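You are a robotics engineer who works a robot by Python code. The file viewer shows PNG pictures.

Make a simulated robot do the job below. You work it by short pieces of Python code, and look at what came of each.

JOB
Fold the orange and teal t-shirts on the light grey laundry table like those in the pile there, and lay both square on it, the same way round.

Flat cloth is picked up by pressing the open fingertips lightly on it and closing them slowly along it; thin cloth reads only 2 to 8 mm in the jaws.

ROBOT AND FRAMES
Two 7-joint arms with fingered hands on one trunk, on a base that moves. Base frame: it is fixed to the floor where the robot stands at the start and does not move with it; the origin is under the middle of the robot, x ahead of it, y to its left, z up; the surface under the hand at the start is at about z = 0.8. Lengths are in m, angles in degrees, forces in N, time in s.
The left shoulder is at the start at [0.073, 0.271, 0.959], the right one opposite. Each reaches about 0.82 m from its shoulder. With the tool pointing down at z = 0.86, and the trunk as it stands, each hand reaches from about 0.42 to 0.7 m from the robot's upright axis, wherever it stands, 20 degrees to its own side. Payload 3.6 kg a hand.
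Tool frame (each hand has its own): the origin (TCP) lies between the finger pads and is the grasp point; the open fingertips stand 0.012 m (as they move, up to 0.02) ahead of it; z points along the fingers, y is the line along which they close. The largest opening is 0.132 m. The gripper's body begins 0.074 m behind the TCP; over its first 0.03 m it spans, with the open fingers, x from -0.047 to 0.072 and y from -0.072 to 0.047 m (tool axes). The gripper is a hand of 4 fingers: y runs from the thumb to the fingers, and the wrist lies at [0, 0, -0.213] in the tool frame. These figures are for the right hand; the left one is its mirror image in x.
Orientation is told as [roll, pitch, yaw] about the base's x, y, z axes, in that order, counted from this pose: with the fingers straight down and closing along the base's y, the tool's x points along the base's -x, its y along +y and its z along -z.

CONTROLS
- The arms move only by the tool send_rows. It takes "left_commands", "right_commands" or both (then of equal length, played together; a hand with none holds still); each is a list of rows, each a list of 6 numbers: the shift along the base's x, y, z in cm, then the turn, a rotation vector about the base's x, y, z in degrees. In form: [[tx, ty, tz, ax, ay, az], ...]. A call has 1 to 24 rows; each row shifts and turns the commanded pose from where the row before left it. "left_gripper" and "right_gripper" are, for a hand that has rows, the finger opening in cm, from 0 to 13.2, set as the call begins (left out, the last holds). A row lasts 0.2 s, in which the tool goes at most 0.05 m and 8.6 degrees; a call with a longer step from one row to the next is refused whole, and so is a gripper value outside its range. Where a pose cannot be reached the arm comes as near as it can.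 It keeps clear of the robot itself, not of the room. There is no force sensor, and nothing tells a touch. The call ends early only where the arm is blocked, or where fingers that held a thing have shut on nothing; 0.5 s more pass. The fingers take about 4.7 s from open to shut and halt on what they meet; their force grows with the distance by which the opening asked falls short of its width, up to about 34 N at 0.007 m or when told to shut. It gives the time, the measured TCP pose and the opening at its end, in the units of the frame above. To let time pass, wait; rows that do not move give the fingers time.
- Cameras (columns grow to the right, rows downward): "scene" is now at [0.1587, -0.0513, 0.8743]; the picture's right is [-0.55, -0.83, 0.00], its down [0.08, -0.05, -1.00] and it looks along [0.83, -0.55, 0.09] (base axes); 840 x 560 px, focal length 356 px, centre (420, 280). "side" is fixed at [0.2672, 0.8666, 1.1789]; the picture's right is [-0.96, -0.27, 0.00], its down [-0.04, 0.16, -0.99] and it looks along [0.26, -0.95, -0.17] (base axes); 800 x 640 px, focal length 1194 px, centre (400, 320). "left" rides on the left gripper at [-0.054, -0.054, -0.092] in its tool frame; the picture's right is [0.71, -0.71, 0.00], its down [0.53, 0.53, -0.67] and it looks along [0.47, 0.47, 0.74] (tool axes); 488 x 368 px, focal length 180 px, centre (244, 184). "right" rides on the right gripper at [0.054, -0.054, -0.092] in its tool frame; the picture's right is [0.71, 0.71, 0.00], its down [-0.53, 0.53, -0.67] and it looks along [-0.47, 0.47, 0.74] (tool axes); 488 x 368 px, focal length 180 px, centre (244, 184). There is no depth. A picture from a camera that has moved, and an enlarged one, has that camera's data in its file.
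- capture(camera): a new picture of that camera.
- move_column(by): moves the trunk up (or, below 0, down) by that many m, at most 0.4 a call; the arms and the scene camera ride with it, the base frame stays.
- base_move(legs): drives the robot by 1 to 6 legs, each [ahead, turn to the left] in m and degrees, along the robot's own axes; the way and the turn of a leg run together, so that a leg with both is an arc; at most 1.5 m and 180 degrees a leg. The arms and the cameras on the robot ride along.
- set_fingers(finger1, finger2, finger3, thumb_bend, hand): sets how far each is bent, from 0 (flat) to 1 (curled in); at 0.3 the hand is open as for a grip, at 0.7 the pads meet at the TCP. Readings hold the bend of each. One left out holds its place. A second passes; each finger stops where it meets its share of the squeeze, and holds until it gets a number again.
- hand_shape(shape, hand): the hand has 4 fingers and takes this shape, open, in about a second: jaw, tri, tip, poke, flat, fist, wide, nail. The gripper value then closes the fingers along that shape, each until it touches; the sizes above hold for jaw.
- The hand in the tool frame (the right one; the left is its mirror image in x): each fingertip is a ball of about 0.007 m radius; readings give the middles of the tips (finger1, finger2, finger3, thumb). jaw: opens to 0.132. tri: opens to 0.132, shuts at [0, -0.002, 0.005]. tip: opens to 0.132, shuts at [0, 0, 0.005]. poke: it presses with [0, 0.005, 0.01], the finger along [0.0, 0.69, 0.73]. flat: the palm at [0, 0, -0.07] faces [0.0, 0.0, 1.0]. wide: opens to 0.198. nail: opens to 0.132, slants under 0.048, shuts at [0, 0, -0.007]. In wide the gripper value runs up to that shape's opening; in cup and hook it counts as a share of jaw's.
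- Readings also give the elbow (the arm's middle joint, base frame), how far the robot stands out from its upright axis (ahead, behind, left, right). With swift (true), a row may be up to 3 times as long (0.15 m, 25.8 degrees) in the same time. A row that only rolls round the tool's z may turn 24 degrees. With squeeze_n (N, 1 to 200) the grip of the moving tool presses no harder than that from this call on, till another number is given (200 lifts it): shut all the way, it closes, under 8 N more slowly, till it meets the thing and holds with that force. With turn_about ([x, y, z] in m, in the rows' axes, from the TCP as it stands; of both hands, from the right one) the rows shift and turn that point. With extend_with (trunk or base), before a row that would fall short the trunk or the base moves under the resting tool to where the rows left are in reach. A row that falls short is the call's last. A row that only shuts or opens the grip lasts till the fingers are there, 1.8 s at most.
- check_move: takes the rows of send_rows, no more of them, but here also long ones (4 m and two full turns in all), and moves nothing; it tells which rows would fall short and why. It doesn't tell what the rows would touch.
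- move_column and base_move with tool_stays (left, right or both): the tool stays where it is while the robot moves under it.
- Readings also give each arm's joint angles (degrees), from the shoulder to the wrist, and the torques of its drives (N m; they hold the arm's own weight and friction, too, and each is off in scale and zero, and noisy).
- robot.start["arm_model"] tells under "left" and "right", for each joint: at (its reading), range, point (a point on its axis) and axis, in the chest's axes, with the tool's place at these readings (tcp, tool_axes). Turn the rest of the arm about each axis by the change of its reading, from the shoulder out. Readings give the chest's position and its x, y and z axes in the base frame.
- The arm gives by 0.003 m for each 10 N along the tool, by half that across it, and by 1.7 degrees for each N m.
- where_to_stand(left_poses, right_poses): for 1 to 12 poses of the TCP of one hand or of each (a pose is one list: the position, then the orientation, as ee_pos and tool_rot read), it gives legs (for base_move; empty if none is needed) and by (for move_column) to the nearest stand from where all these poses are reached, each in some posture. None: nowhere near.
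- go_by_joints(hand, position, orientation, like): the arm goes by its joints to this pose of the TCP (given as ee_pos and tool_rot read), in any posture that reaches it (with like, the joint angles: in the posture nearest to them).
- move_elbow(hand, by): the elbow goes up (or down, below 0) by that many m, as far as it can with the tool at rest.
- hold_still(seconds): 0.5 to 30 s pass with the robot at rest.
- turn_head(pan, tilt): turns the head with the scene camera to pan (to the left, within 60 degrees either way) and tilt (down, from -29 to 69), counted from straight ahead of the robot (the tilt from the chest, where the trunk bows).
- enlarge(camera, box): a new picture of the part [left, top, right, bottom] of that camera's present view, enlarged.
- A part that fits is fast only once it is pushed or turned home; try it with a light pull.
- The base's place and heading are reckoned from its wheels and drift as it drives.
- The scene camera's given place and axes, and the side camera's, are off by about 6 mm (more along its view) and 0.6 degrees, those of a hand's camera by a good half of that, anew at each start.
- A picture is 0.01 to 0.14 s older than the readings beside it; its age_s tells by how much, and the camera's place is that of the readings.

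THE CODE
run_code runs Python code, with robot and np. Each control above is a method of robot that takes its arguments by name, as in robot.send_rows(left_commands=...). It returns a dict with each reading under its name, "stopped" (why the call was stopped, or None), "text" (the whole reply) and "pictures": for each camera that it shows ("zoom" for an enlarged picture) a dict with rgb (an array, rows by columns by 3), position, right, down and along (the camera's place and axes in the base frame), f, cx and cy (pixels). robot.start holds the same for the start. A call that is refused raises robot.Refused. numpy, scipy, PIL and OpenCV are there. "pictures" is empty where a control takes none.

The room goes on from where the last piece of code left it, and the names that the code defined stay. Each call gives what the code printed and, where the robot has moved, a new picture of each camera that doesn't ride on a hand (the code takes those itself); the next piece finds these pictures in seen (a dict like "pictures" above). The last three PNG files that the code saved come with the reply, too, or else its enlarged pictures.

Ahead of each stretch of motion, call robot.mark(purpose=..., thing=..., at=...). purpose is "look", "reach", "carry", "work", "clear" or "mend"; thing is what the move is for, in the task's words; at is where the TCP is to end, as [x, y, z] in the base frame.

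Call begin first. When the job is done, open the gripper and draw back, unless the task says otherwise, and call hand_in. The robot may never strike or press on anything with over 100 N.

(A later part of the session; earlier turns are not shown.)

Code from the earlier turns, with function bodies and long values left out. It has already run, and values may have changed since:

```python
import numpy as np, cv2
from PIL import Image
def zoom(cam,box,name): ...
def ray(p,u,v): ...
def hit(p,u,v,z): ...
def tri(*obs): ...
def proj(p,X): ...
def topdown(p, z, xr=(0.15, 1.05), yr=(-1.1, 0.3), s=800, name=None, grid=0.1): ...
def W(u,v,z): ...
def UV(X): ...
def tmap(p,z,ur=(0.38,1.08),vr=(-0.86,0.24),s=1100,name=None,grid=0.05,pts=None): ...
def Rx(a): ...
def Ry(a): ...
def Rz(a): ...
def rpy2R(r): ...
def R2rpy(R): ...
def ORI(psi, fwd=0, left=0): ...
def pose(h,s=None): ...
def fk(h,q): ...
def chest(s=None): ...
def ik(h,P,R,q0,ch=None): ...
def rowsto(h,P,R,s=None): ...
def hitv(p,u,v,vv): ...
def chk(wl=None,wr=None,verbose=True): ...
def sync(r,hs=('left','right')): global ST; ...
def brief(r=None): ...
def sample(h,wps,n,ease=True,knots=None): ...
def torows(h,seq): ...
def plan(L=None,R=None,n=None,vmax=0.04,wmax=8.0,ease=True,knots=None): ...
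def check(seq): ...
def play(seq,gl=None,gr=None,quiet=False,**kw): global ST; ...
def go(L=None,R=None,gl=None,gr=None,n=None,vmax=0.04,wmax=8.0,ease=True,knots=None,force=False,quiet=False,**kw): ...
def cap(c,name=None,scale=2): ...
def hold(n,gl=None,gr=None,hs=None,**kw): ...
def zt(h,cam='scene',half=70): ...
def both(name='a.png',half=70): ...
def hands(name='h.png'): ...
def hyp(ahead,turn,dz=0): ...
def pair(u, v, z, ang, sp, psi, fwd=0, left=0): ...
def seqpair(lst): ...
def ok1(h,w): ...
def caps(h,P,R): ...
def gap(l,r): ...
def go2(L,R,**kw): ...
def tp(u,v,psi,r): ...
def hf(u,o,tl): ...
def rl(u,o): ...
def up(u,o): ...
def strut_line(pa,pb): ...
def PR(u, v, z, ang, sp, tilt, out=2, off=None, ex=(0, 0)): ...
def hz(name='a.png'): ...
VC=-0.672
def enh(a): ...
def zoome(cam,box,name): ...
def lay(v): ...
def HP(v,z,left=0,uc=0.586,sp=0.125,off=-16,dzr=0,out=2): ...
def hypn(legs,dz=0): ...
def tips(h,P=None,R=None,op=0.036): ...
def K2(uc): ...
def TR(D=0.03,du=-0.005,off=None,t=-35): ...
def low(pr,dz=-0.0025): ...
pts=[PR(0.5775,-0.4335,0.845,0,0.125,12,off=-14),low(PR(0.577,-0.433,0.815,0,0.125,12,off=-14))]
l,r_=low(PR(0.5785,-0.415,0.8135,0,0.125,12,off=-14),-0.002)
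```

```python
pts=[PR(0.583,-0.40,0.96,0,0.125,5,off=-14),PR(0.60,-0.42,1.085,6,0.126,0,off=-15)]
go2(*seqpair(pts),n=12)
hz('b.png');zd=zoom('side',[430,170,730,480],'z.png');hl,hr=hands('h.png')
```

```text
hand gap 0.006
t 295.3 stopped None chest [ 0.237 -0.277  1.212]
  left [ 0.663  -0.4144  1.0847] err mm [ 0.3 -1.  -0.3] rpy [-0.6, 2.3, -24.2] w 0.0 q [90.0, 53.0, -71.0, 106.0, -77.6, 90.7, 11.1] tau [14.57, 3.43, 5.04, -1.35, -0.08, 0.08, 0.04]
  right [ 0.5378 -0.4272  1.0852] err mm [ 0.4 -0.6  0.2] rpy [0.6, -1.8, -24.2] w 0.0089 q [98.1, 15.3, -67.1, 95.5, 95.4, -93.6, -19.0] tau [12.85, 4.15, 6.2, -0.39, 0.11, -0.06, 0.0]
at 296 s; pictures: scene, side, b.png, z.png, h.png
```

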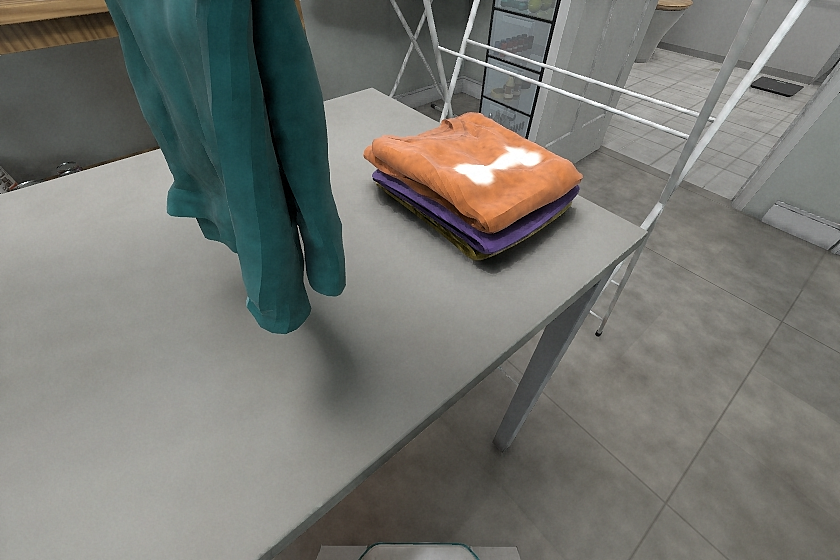

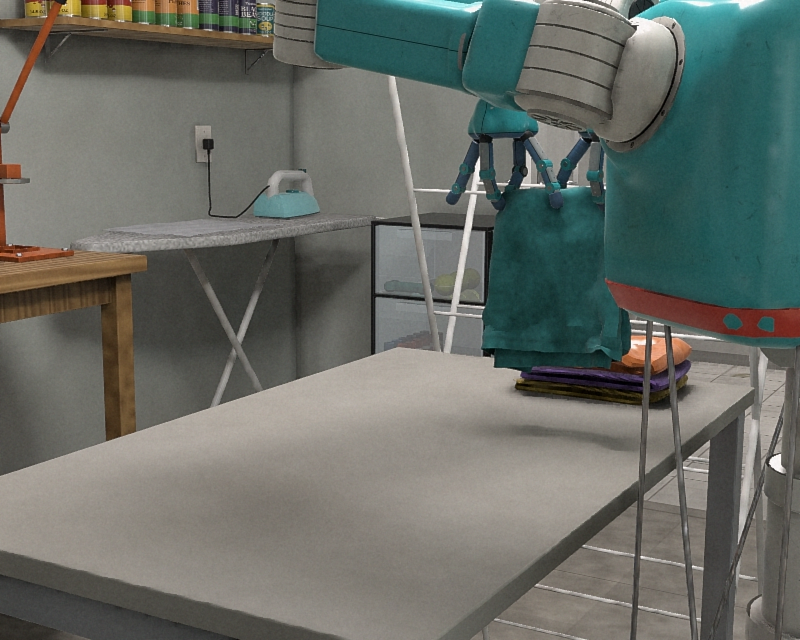

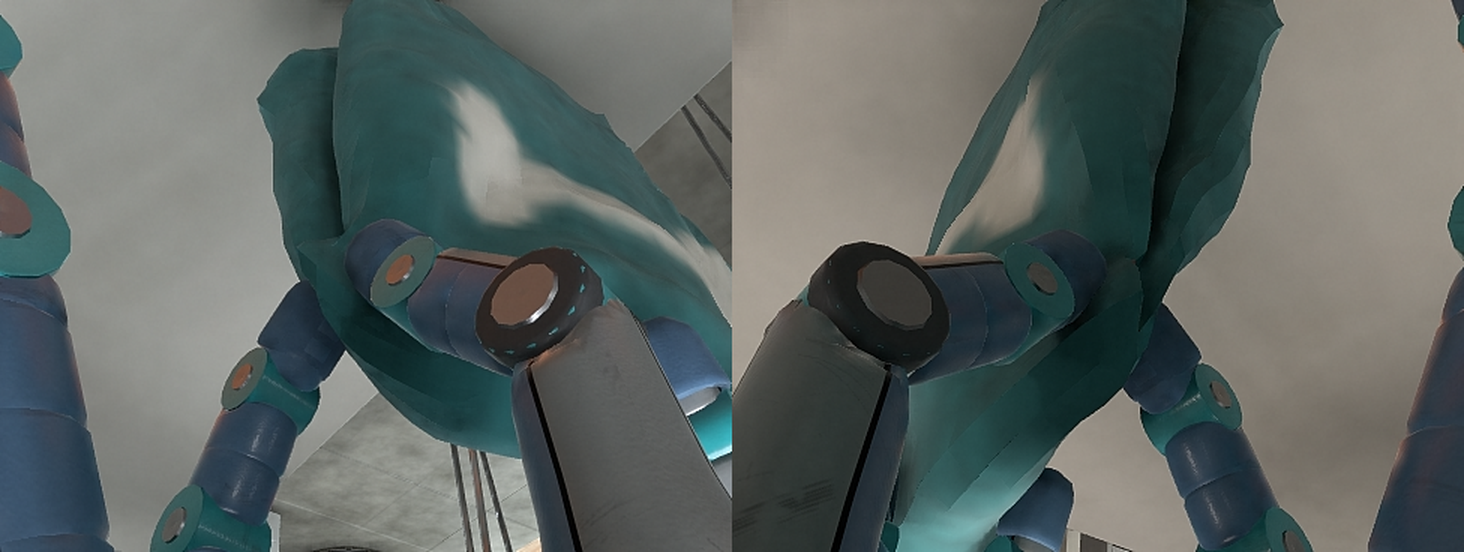

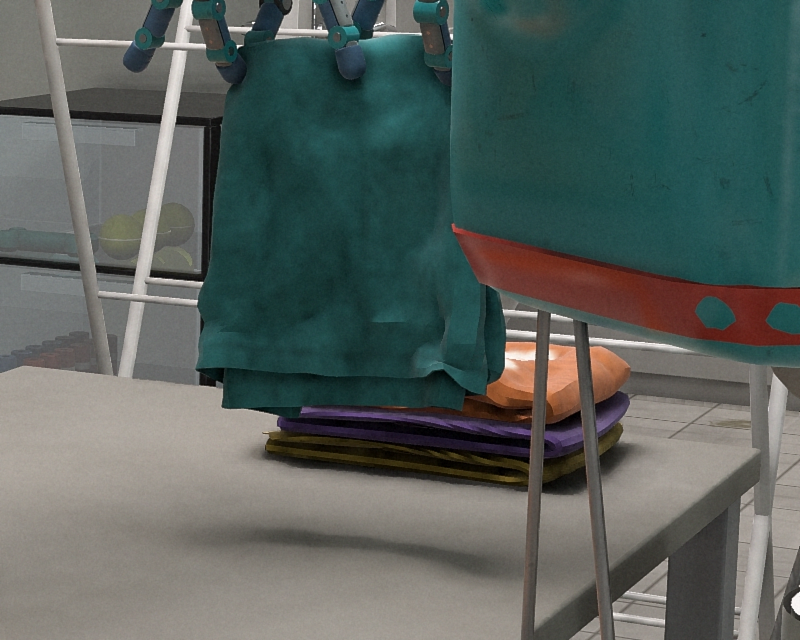

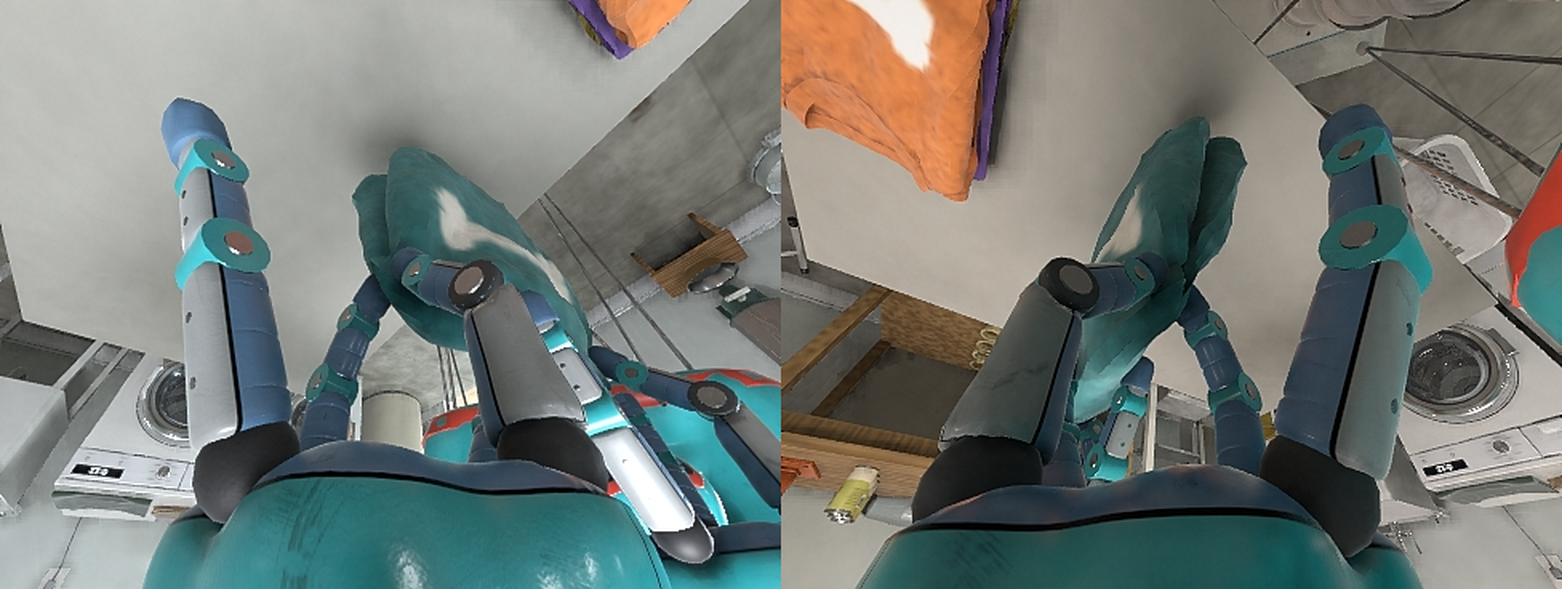

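```python
ps=cap('scene')
for n,a,b in [('hem far',(168,213),(198,369)),('hem near',(280,333),(482,395)),('shoulder near',(342,292),(503,378))]:
    x,e=tri((ps,*a),(zd,*b));print(n,UV(x).round(3),e)
for px in ((224,408),(290,419),(462,409)):
    o,d=ray(zd,*px);s=(-0.41-UV(o)[1])/UV(d)[1];print(px,UV(o+s*d).round(3))
zs=zoom('scene',[345,95,600,265],'z.png')
a=tmap(zs,0.865,(0.48,0.80),(-0.80,-0.55),2400,None,0.02);b=tmap(hr,0.865,(0.48,0.80),(-0.80,-0.55),2400,None,0.02)
Image.fromarray(np.hstack([a,b])).save('m.png')
```

```text
hem far [ 0.663 -0.357  0.906] [0.0003, 0.0003]
hem near [ 0.5   -0.381  0.904] [0.0013, 0.0013]
shoulder near [ 0.503 -0.425  0.906] [0.0013, 0.0013]
(224, 408) [ 0.672 -0.41   0.872]
(290, 419) [ 0.628 -0.41   0.87 ]
(462, 409) [ 0.521 -0.41   0.888]
at 296 s; pictures: z.png, m.png
```

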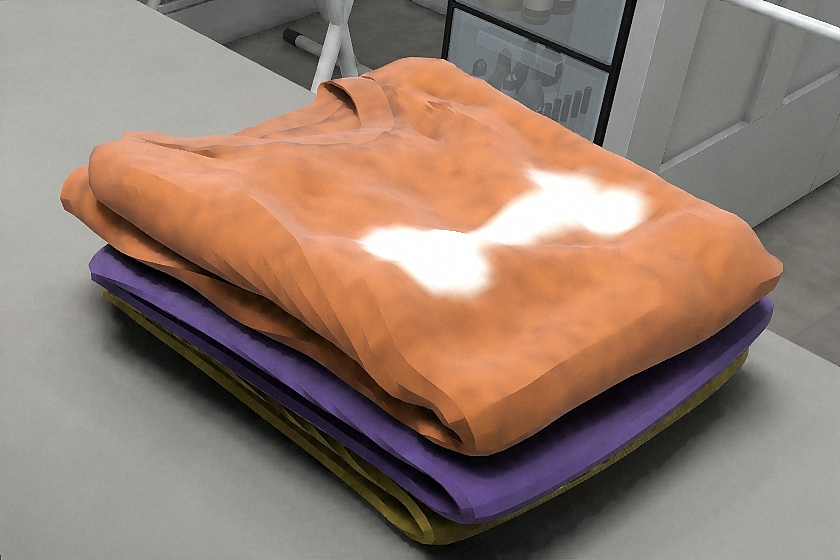

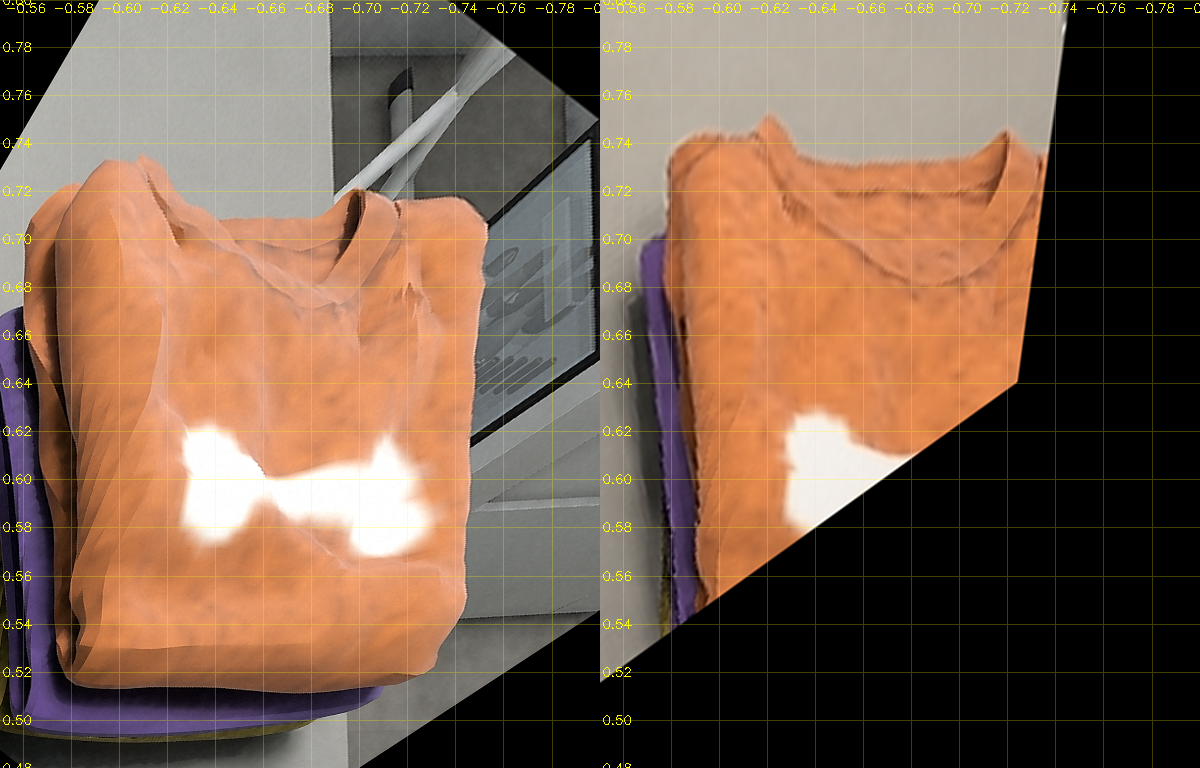

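```python
V2=-0.662
pts=[PR(0.685,-0.55,1.115,48,0.126,-15,off=-16),PR(0.757,V2,1.096,90,0.126,-35,off=-16)]
go2(*seqpair(pts),wmax=6.5)
ps=cap('scene');zs=zoom('scene',[330,0,660,270],'z0.png');zd=zoom('side',[430,170,730,430],'z.png');hl,hr=hands('h.png')
```

```text
Traceback (most recent call last):
  File "code105", line 3, in <module>
    go2(*seqpair(pts),wmax=6.5)
    ~~~^^^^^^^^^^^^^^^^^^^^^^^^
  File "code32", line 17, in go2
    if g<kw.pop('mingap',0.004): raise RuntimeError(f'hands too close {g:.3f}')
                                 ^^^^^^^^^^^^^^^^^^^^^^^^^^^^^^^^^^^^^^^^^^^^^^
RuntimeError: hands too close 0.004
at 296 s; pictures: none, as the robot has not moved
```

```python
pts=[PR(0.64,-0.48,1.108,26,0.1265,-7,off=-16),PR(0.685,-0.55,1.115,48,0.1265,-15,off=-16),PR(0.725,-0.612,1.11,70,0.1265,-25,off=-16),PR(0.757,V2,1.096,90,0.1265,-35,off=-16)]
go2(*seqpair(pts),wmax=6.5)
ps=cap('scene');zs=zoom('scene',[330,0,660,270],'z0.png');zd=zoom('side',[430,170,730,430],'z.png');hl,hr=hands('h.png')
```

```text
hand gap 0.006
t 301.1 stopped None chest [ 0.237 -0.277  1.212]
  left [ 0.7573 -0.5995  1.0959] err mm [ 0.3 -0.8 -0.1] rpy [-35.6, 1.9, 58.8] w 0.0 q [98.9, 26.2, -81.9, 73.5, -113.6, 83.8, 92.4] tau [16.36, 5.26, 4.41, -1.39, -0.47, -0.04, 0.03]
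  right [ 0.7573 -0.7255  1.0961] err mm [ 0.3 -0.3  0.1] rpy [-34.5, -2.2, 58.8] w 0.0087 q [92.7, 21.1, -69.8, 47.8, 77.6, -62.0, -153.8] tau [17.26, 4.98, 4.87, 0.19, -0.18, 0.32, -0.06]
at 302 s; pictures: scene, side, z0.png, z.png, h.png
```

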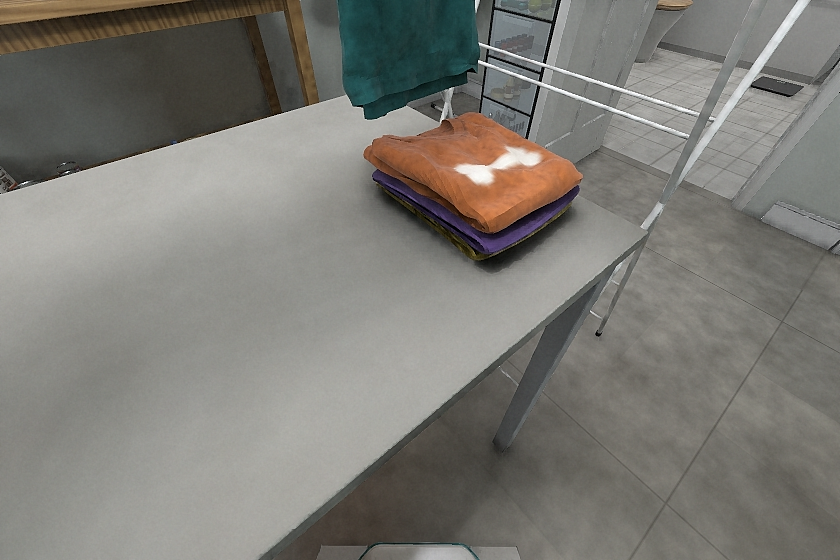

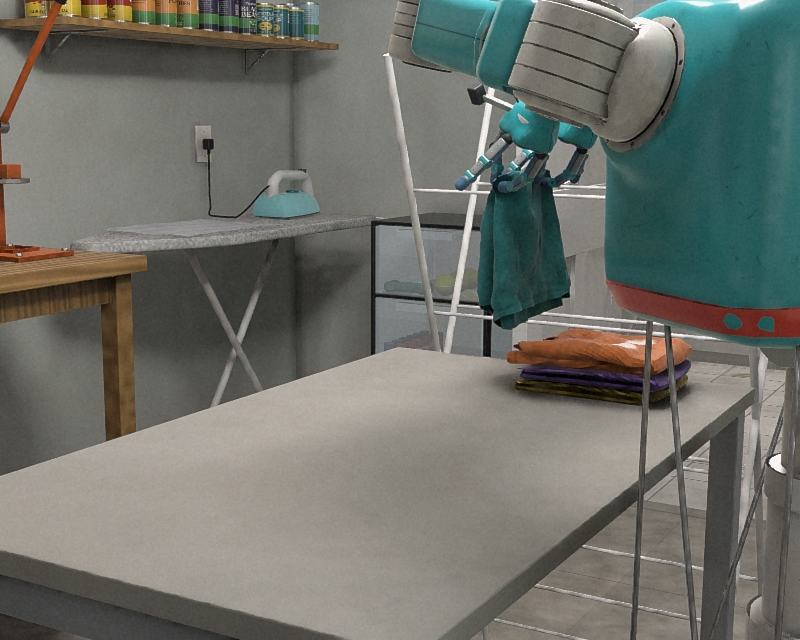

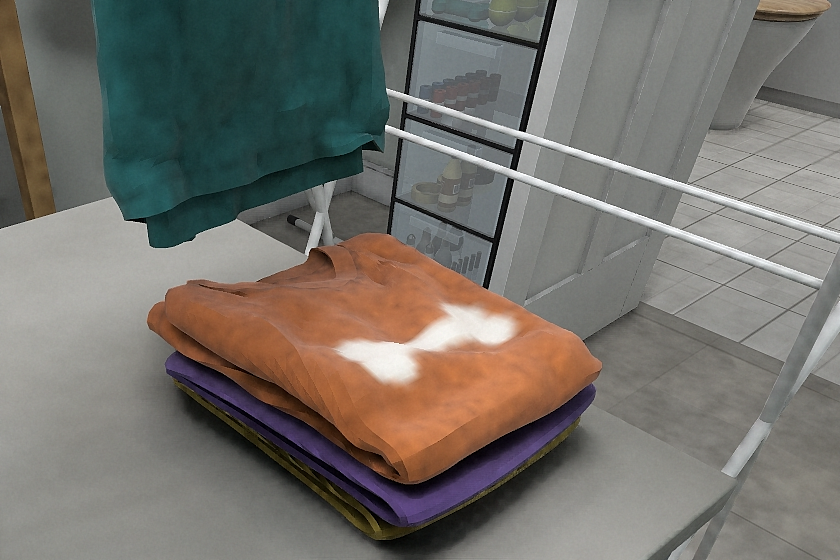

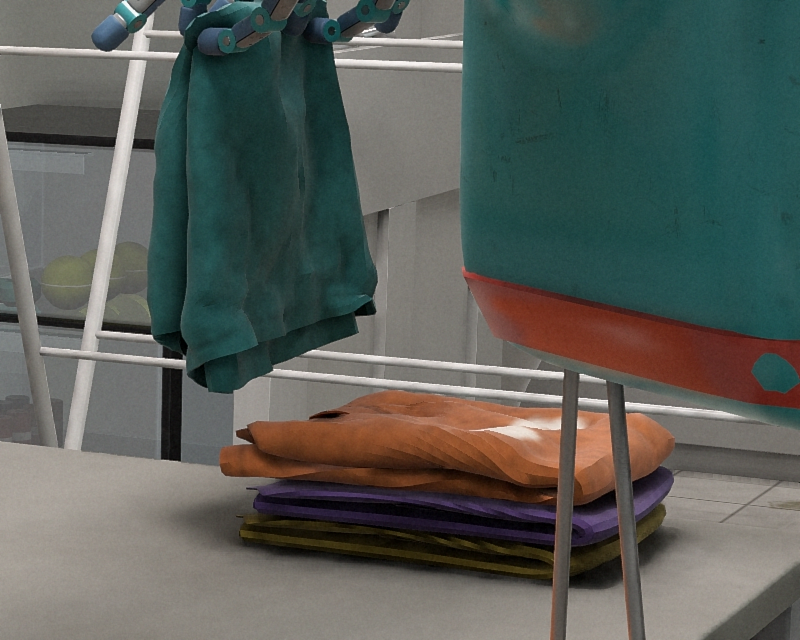

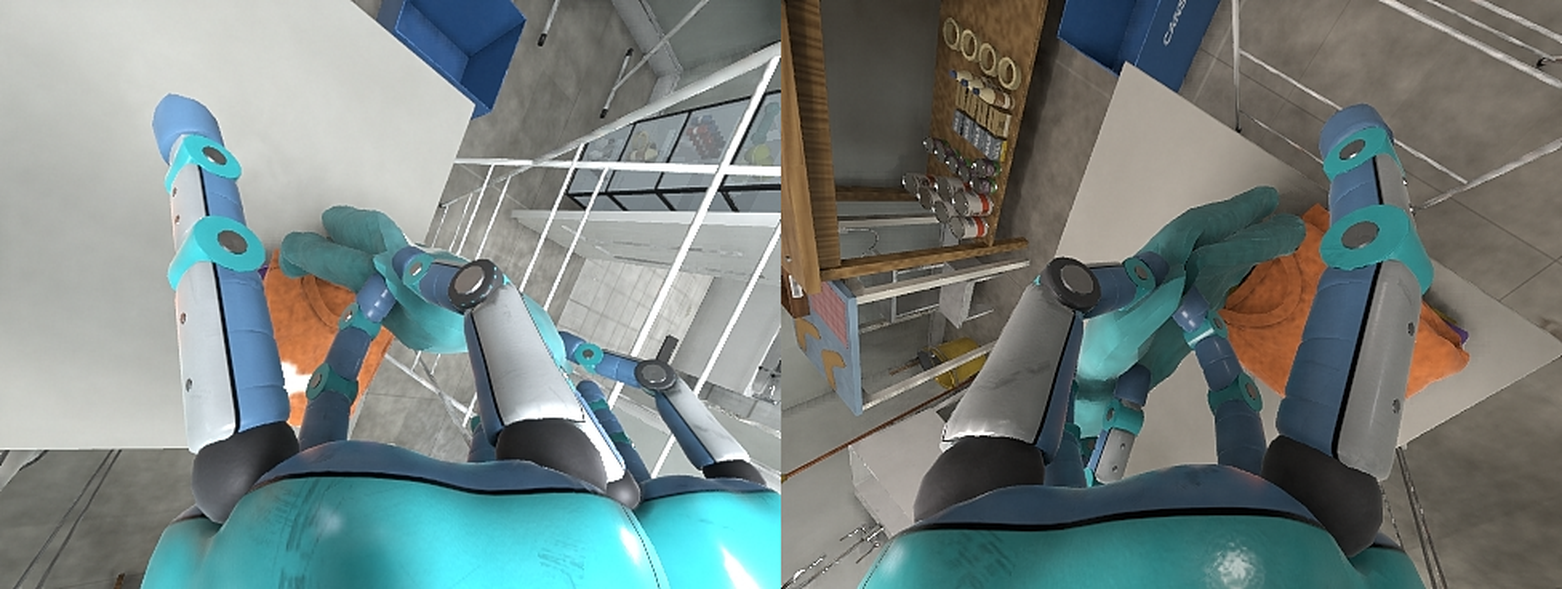

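```python
for n,a,b in [('outer hem left',(125,220),(189,366)),('inner hem left',(152,247),(210,391)),('inner hem right',(362,172),(357,331)),('outer hem right',(384,150),(375,313)),('orange hem far-left',(148,322),(221,462)),('orange shoulder l',(168,296),(250,428)),('orange shoulder r',(372,235),(392,392)),('purple far-left',(166,368),(254,505)),('olive far-left',(174,384),(240,535)),('orange nr',(602,366),(675,441)),('purple nr',(594,392),(672,473))]:
    x,e=tri((zs,*a),(zd,*b));print(n,UV(x).round(3),e)
```

```text
outer hem left [ 0.757 -0.584  0.901] [0.0004, 0.0004]
inner hem left [ 0.749 -0.595  0.886] [0.0006, 0.0006]
inner hem right [ 0.719 -0.735  0.904] [0.0001, 0.0001]
outer hem right [ 0.713 -0.747  0.915] [0.0011, 0.0011]
orange hem far-left [ 0.734 -0.577  0.849] [0.0, 0.0]
orange shoulder l [ 0.719 -0.585  0.869] [0.0001, 0.0001]
orange shoulder r [ 0.693 -0.726  0.873] [0.0031, 0.0031]
purple far-left [ 0.712 -0.575  0.828] [0.0009, 0.0009]
olive far-left [ 0.725 -0.586  0.806] [0.0, 0.0]
orange nr [ 0.525 -0.744  0.855] [0.0023, 0.0023]
purple nr [ 0.528 -0.751  0.834] [0.0017, 0.0017]
at 302 s; pictures: none, as the robot has not moved
```

```python
V2=-0.664
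def LP(u,z,ang,t=-35,v=None,sp=0.127): return PR(u,V2 if v is None else v,z,ang,sp,t,off=74-ang)
pts=[LP(0.748,1.064,97),LP(0.718,1.032,98),LP(0.64,0.974,97),LP(0.59,0.95,96),LP(0.556,0.918,95)]
print([round(float(gap(*x)),4) for x in pts])
go2(*seqpair(pts),vmax=0.028)
ps=cap('scene');zs=zoom('scene',[330,30,660,280],'z0.png');zd=zoom('side',[470,230,730,430],'z.png');hl,hr=hands('h.png')
```

```text
[0.0017, 0.0004, 0.0017, 0.0031, 0.0046]
Traceback (most recent call last):
  File "code108", line 5, in <module>
    go2(*seqpair(pts),vmax=0.028)
    ~~~^^^^^^^^^^^^^^^^^^^^^^^^^^
  File "code32", line 17, in go2
    if g<kw.pop('mingap',0.004): raise RuntimeError(f'hands too close {g:.3f}')
                                 ^^^^^^^^^^^^^^^^^^^^^^^^^^^^^^^^^^^^^^^^^^^^^^
RuntimeError: hands too close 0.001
at 302 s; pictures: none, as the robot has not moved
```

```python
def LP(u,z,ang,off,t=-35,v=None,sp=0.1275): return PR(u,V2 if v is None else v,z,ang,sp,t,off=off)
for offs in ((-17,-18,-18,-18,-17),(-19,-20,-19,-19,-18),(-16,)*5):
    pts=[LP(u,z,a,o) for (u,z,a),o in zip([(0.748,1.064,95),(0.718,1.032,97),(0.64,0.974,97),(0.59,0.95,96),(0.556,0.918,95)],offs)]+[LP(0.540,0.888,94,offs[-1]),LP(0.534,0.884,94,offs[-1])]
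    seq=plan(*seqpair(pts),vmax=0.028)
    print(offs,len(seq['left']),round(min(gap(a,b) for a,b in zip(seq['left'],seq['right'])),4),check(seq))
print(robot.start['arm_model']['right'])
```

```text
(-17, -18, -18, -18, -17) 15 0.0072 every row is in reach
(-19, -20, -19, -19, -18) 15 0.0086 every row is in reach
(-16, -16, -16, -16, -16) 15 0.0041 every row is in reach
{'at': [168.92, 88.95, -116.64, 97.85, 133.12, -114.96, -48.4], 'range': [[-66.0, 170.0], [-23.0, 147.0], [-147.0, 147.0], [2.0, 144.0], [-164.0, 164.0], [-115.0, 115.0], [-172.0, 172.0]], 'point': [[0.019, -0.2145, 0.0014], [0.0228, -0.2708, 0.0394], [0.0284, -0.3472, 0.0932], [0.059, -0.5113, 0.237], [0.1174, -0.4781, 0.3065], [0.2327, -0.3616, 0.4137], [0.2432, -0.3613, 0.3597]], 'axis': [[-0.0002, -0.9553, 0.2956], [0.9815, -0.0568, -0.1829], [0.0597, -0.8166, 0.5742], [-0.7958, 0.3084, 0.5212], [0.5889, 0.595, 0.547], [0.6472, -0.7525, 0.1218], [0.1905, 0.0049, -0.9817]], 'slides': [False, False, False, False, False, False, False], 'tcp': [0.2733, -0.3606, 0.2047], 'tool_axes': [[-0.9817, 0.0071, -0.1904], [0.0061, 1.0, 0.0062], [0.1905, 0.0049, -0.9817]]}
at 302 s; pictures: scene, side
```

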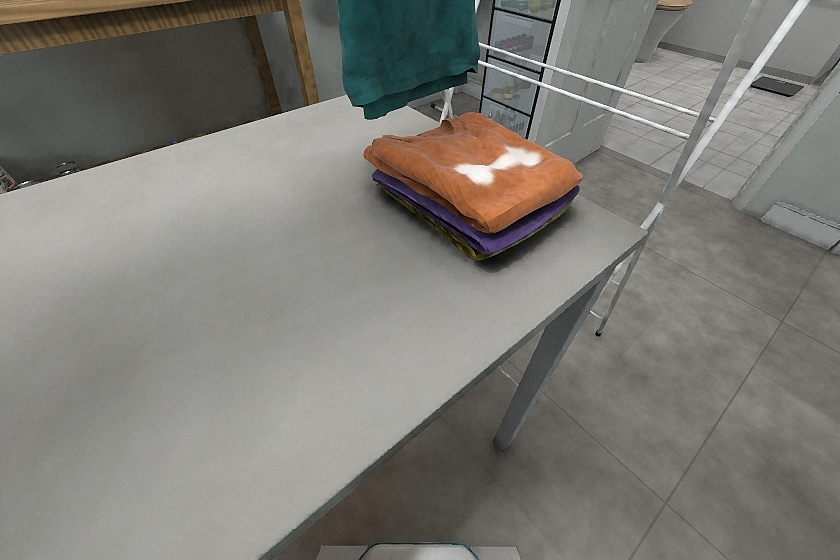

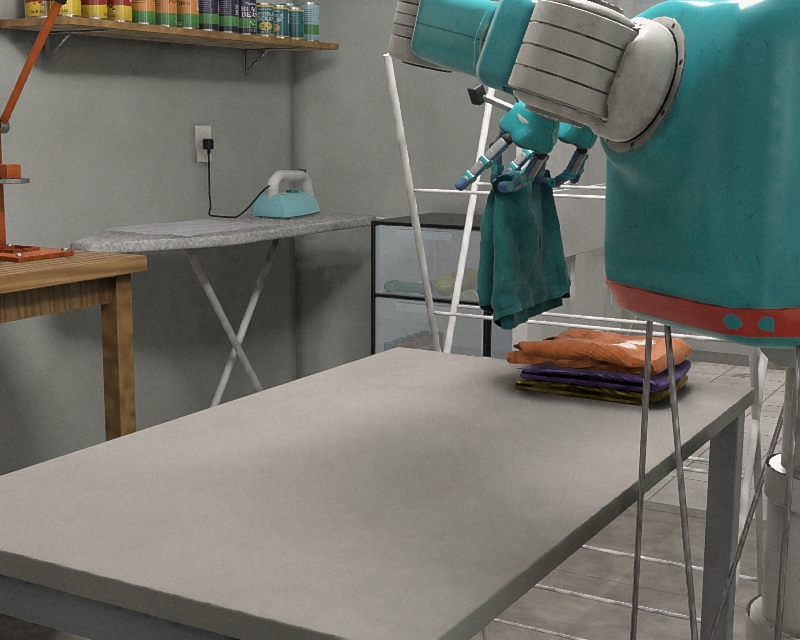

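```python
pts=[LP(0.748,1.064,95,-18),LP(0.718,1.032,97,-19),LP(0.64,0.974,97,-19)]
go2(*seqpair(pts),n=11)
ps=cap('scene');zs=zoom('scene',[330,30,660,280],'z0.png');zd=zoom('side',[470,230,730,430],'z.png');hl,hr=hands('h.png')
```

```text
hand gap 0.008
t 304.5 stopped None chest [ 0.236 -0.277  1.211]
  left [ 0.6327 -0.6018  0.9734] err mm [ 0.5 -1.1 -0.6] rpy [-35.8, 1.9, 62.9] w 0.0 q [92.7, 11.6, -88.9, 79.9, -120.5, 87.9, 117.8] tau [14.96, 4.45, 4.52, -1.15, -0.39, 0.15, 0.01]
  right [ 0.647  -0.7274  0.9737] err mm [-0.8 -0.2 -0.3] rpy [-34.5, -2.2, 62.8] w 0.0087 q [76.7, 41.0, -76.4, 86.5, 63.5, -53.3, -136.3] tau [15.04, 3.98, 6.37, 0.31, -0.13, 0.32, -0.11]
at 308 s; pictures: scene, side, z0.png, z.png, h.png
```

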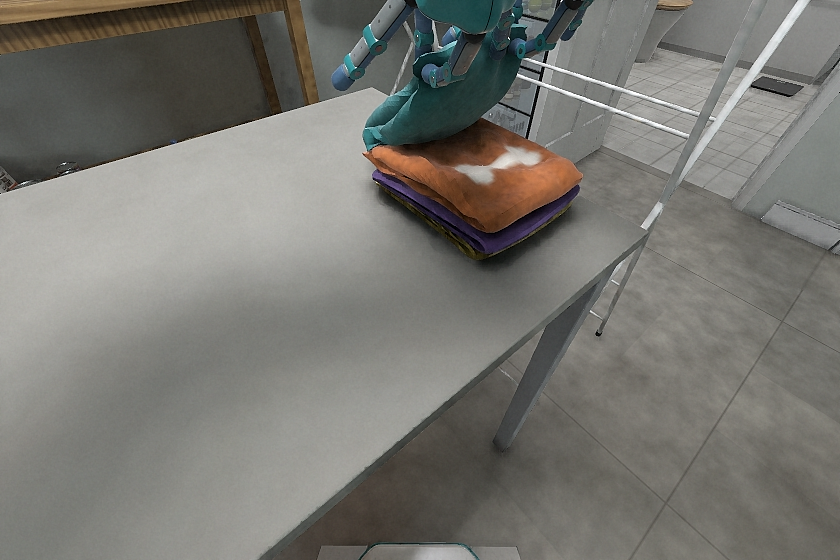

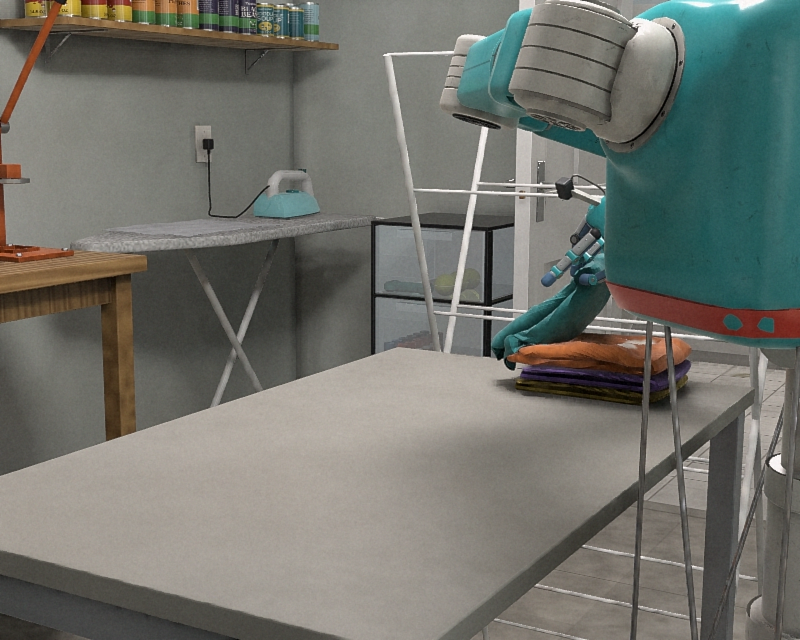

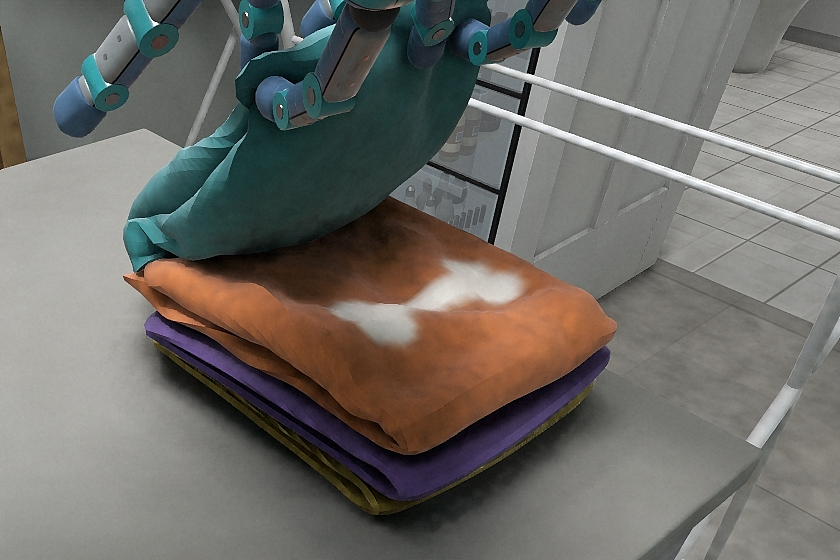

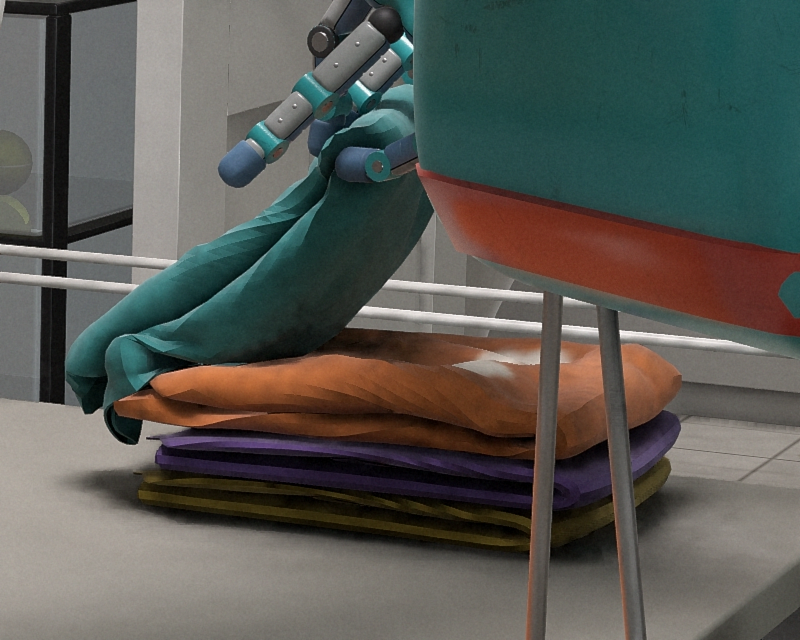

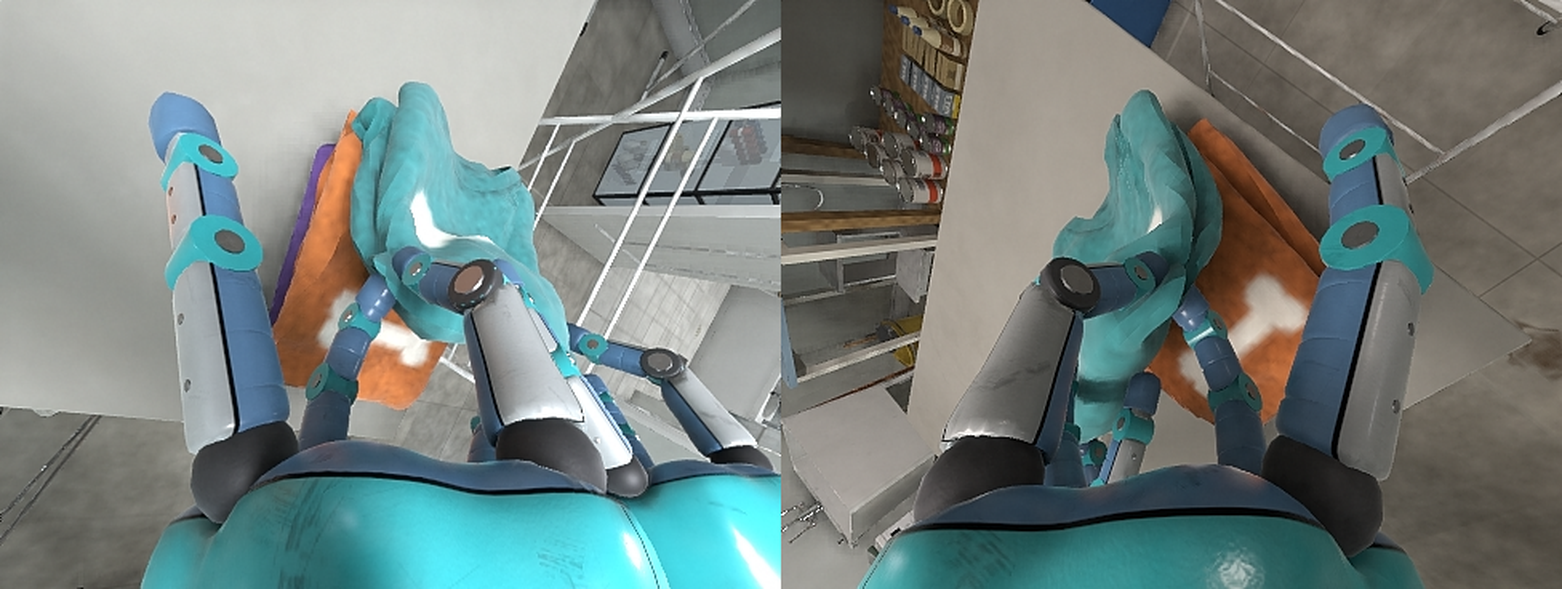

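```python
pts=[LP(0.610,0.985,97,-19),LP(0.578,0.970,96,-19),LP(0.552,0.930,95,-18)]
go2(*seqpair(pts),n=10)
ps=cap('scene');zs=zoom('scene',[330,30,660,280],'z0.png');zd=zoom('side',[470,270,710,430],'z.png');hl,hr=hands('h.png')
```

```text
hand gap 0.008
t 314.2 stopped None chest [ 0.237 -0.277  1.211]
  left [ 0.5466 -0.6015  0.9297] err mm [ 0.2 -1.  -0.3] rpy [-35.7, 1.7, 61.8] w 0.0 q [90.5, 0.6, -91.2, 79.2, -122.6, 90.8, 126.7] tau [14.21, 4.05, 4.44, -0.18, -0.34, 0.29, 0.06]
  right [ 0.5578 -0.7277  0.9308] err mm [ 0.2 -0.2  0.8] rpy [-34.3, -1.9, 62.1] w 0.0087 q [68.0, 52.9, -78.1, 105.8, 51.9, -52.6, -125.7] tau [13.49, 4.45, 6.3, 0.91, -0.18, 0.19, -0.12]
at 314 s; pictures: scene, side, z0.png, z.png, h.png
```

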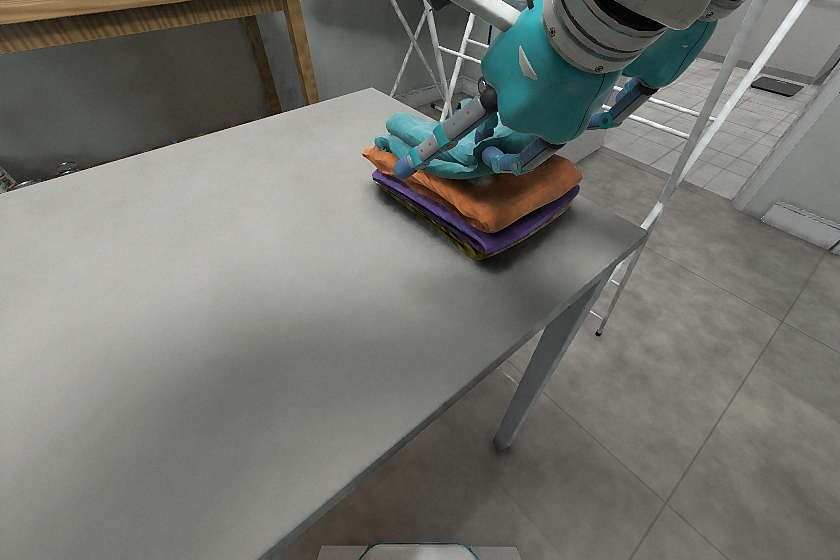

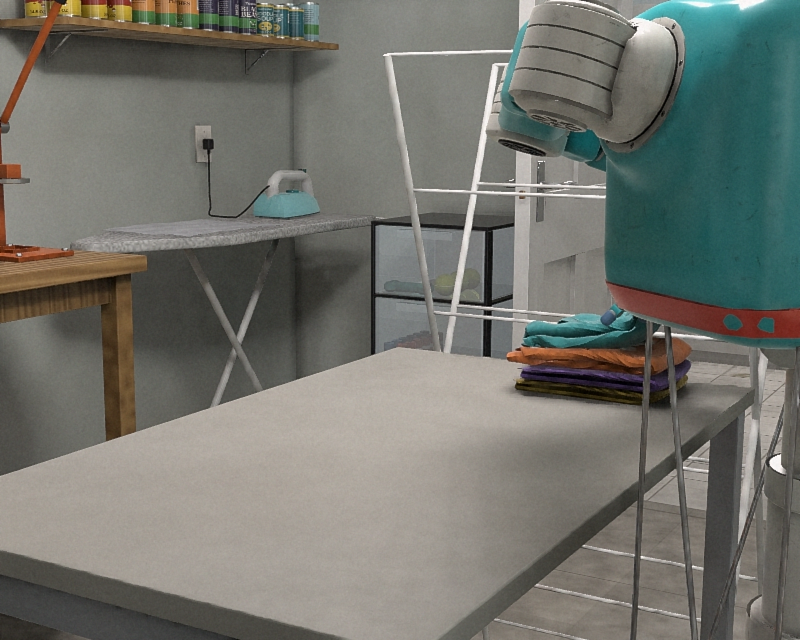

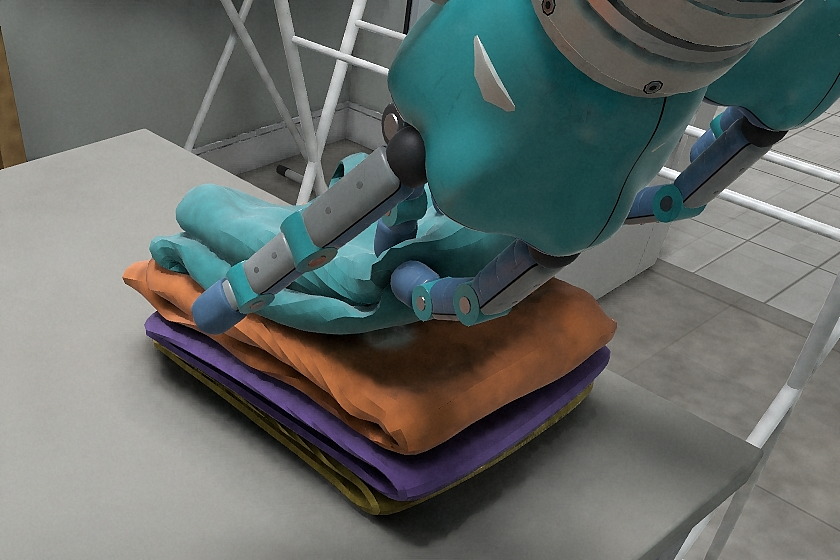

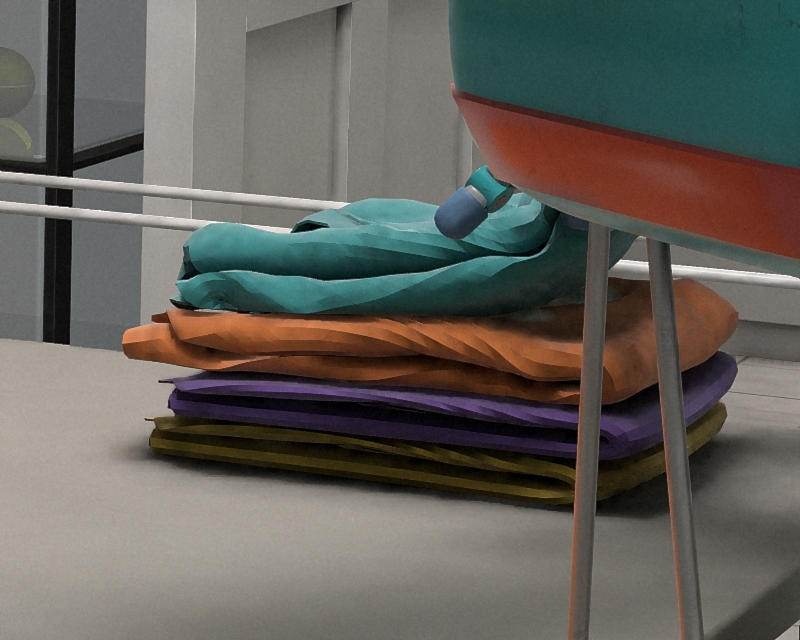

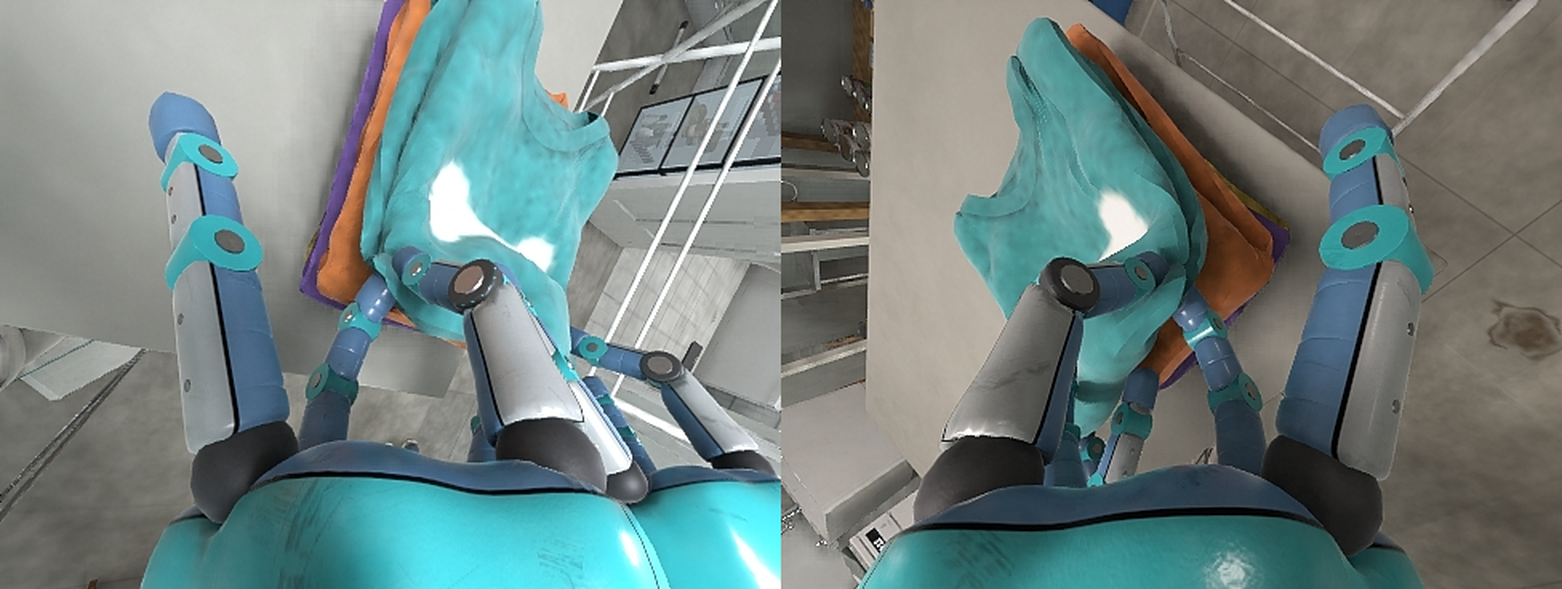

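```python
for n,a,b in [('teal shoulder l',(178,212),(184,252)),('teal hem l',(151,250),(176,285)),('orange hem far-left',(123,276),(123,343)),('orange shoulder l',(148,266),(168,318)),('purple far-left',(146,327),(169,400))]:
    x,e=tri((zs,*a),(zd,*b));print(n,UV(x).round(3),e)
zoome('side',[500,305,590,377],'z.png');zoome('scene',[355,95,475,175],'z0.png')
a=tmap(hl,0.875,(0.48,0.80),(-0.80,-0.55),2400,None,0.02);b=tmap(hr,0.875,(0.48,0.80),(-0.80,-0.55),2400,None,0.02)
Image.fromarray(np.hstack([a,b])).save('m.png')
```

```text
teal shoulder l [ 0.72  -0.606  0.885] [0.0006, 0.0006]
teal hem l [ 0.712 -0.582  0.875] [0.0013, 0.0013]
orange hem far-left [ 0.734 -0.576  0.851] [0.0006, 0.0006]
orange shoulder l [ 0.716 -0.583  0.862] [0.0005, 0.0005]
purple far-left [ 0.712 -0.575  0.83 ] [0.0008, 0.0008]
at 314 s; pictures: z.png, z0.png, m.png
```

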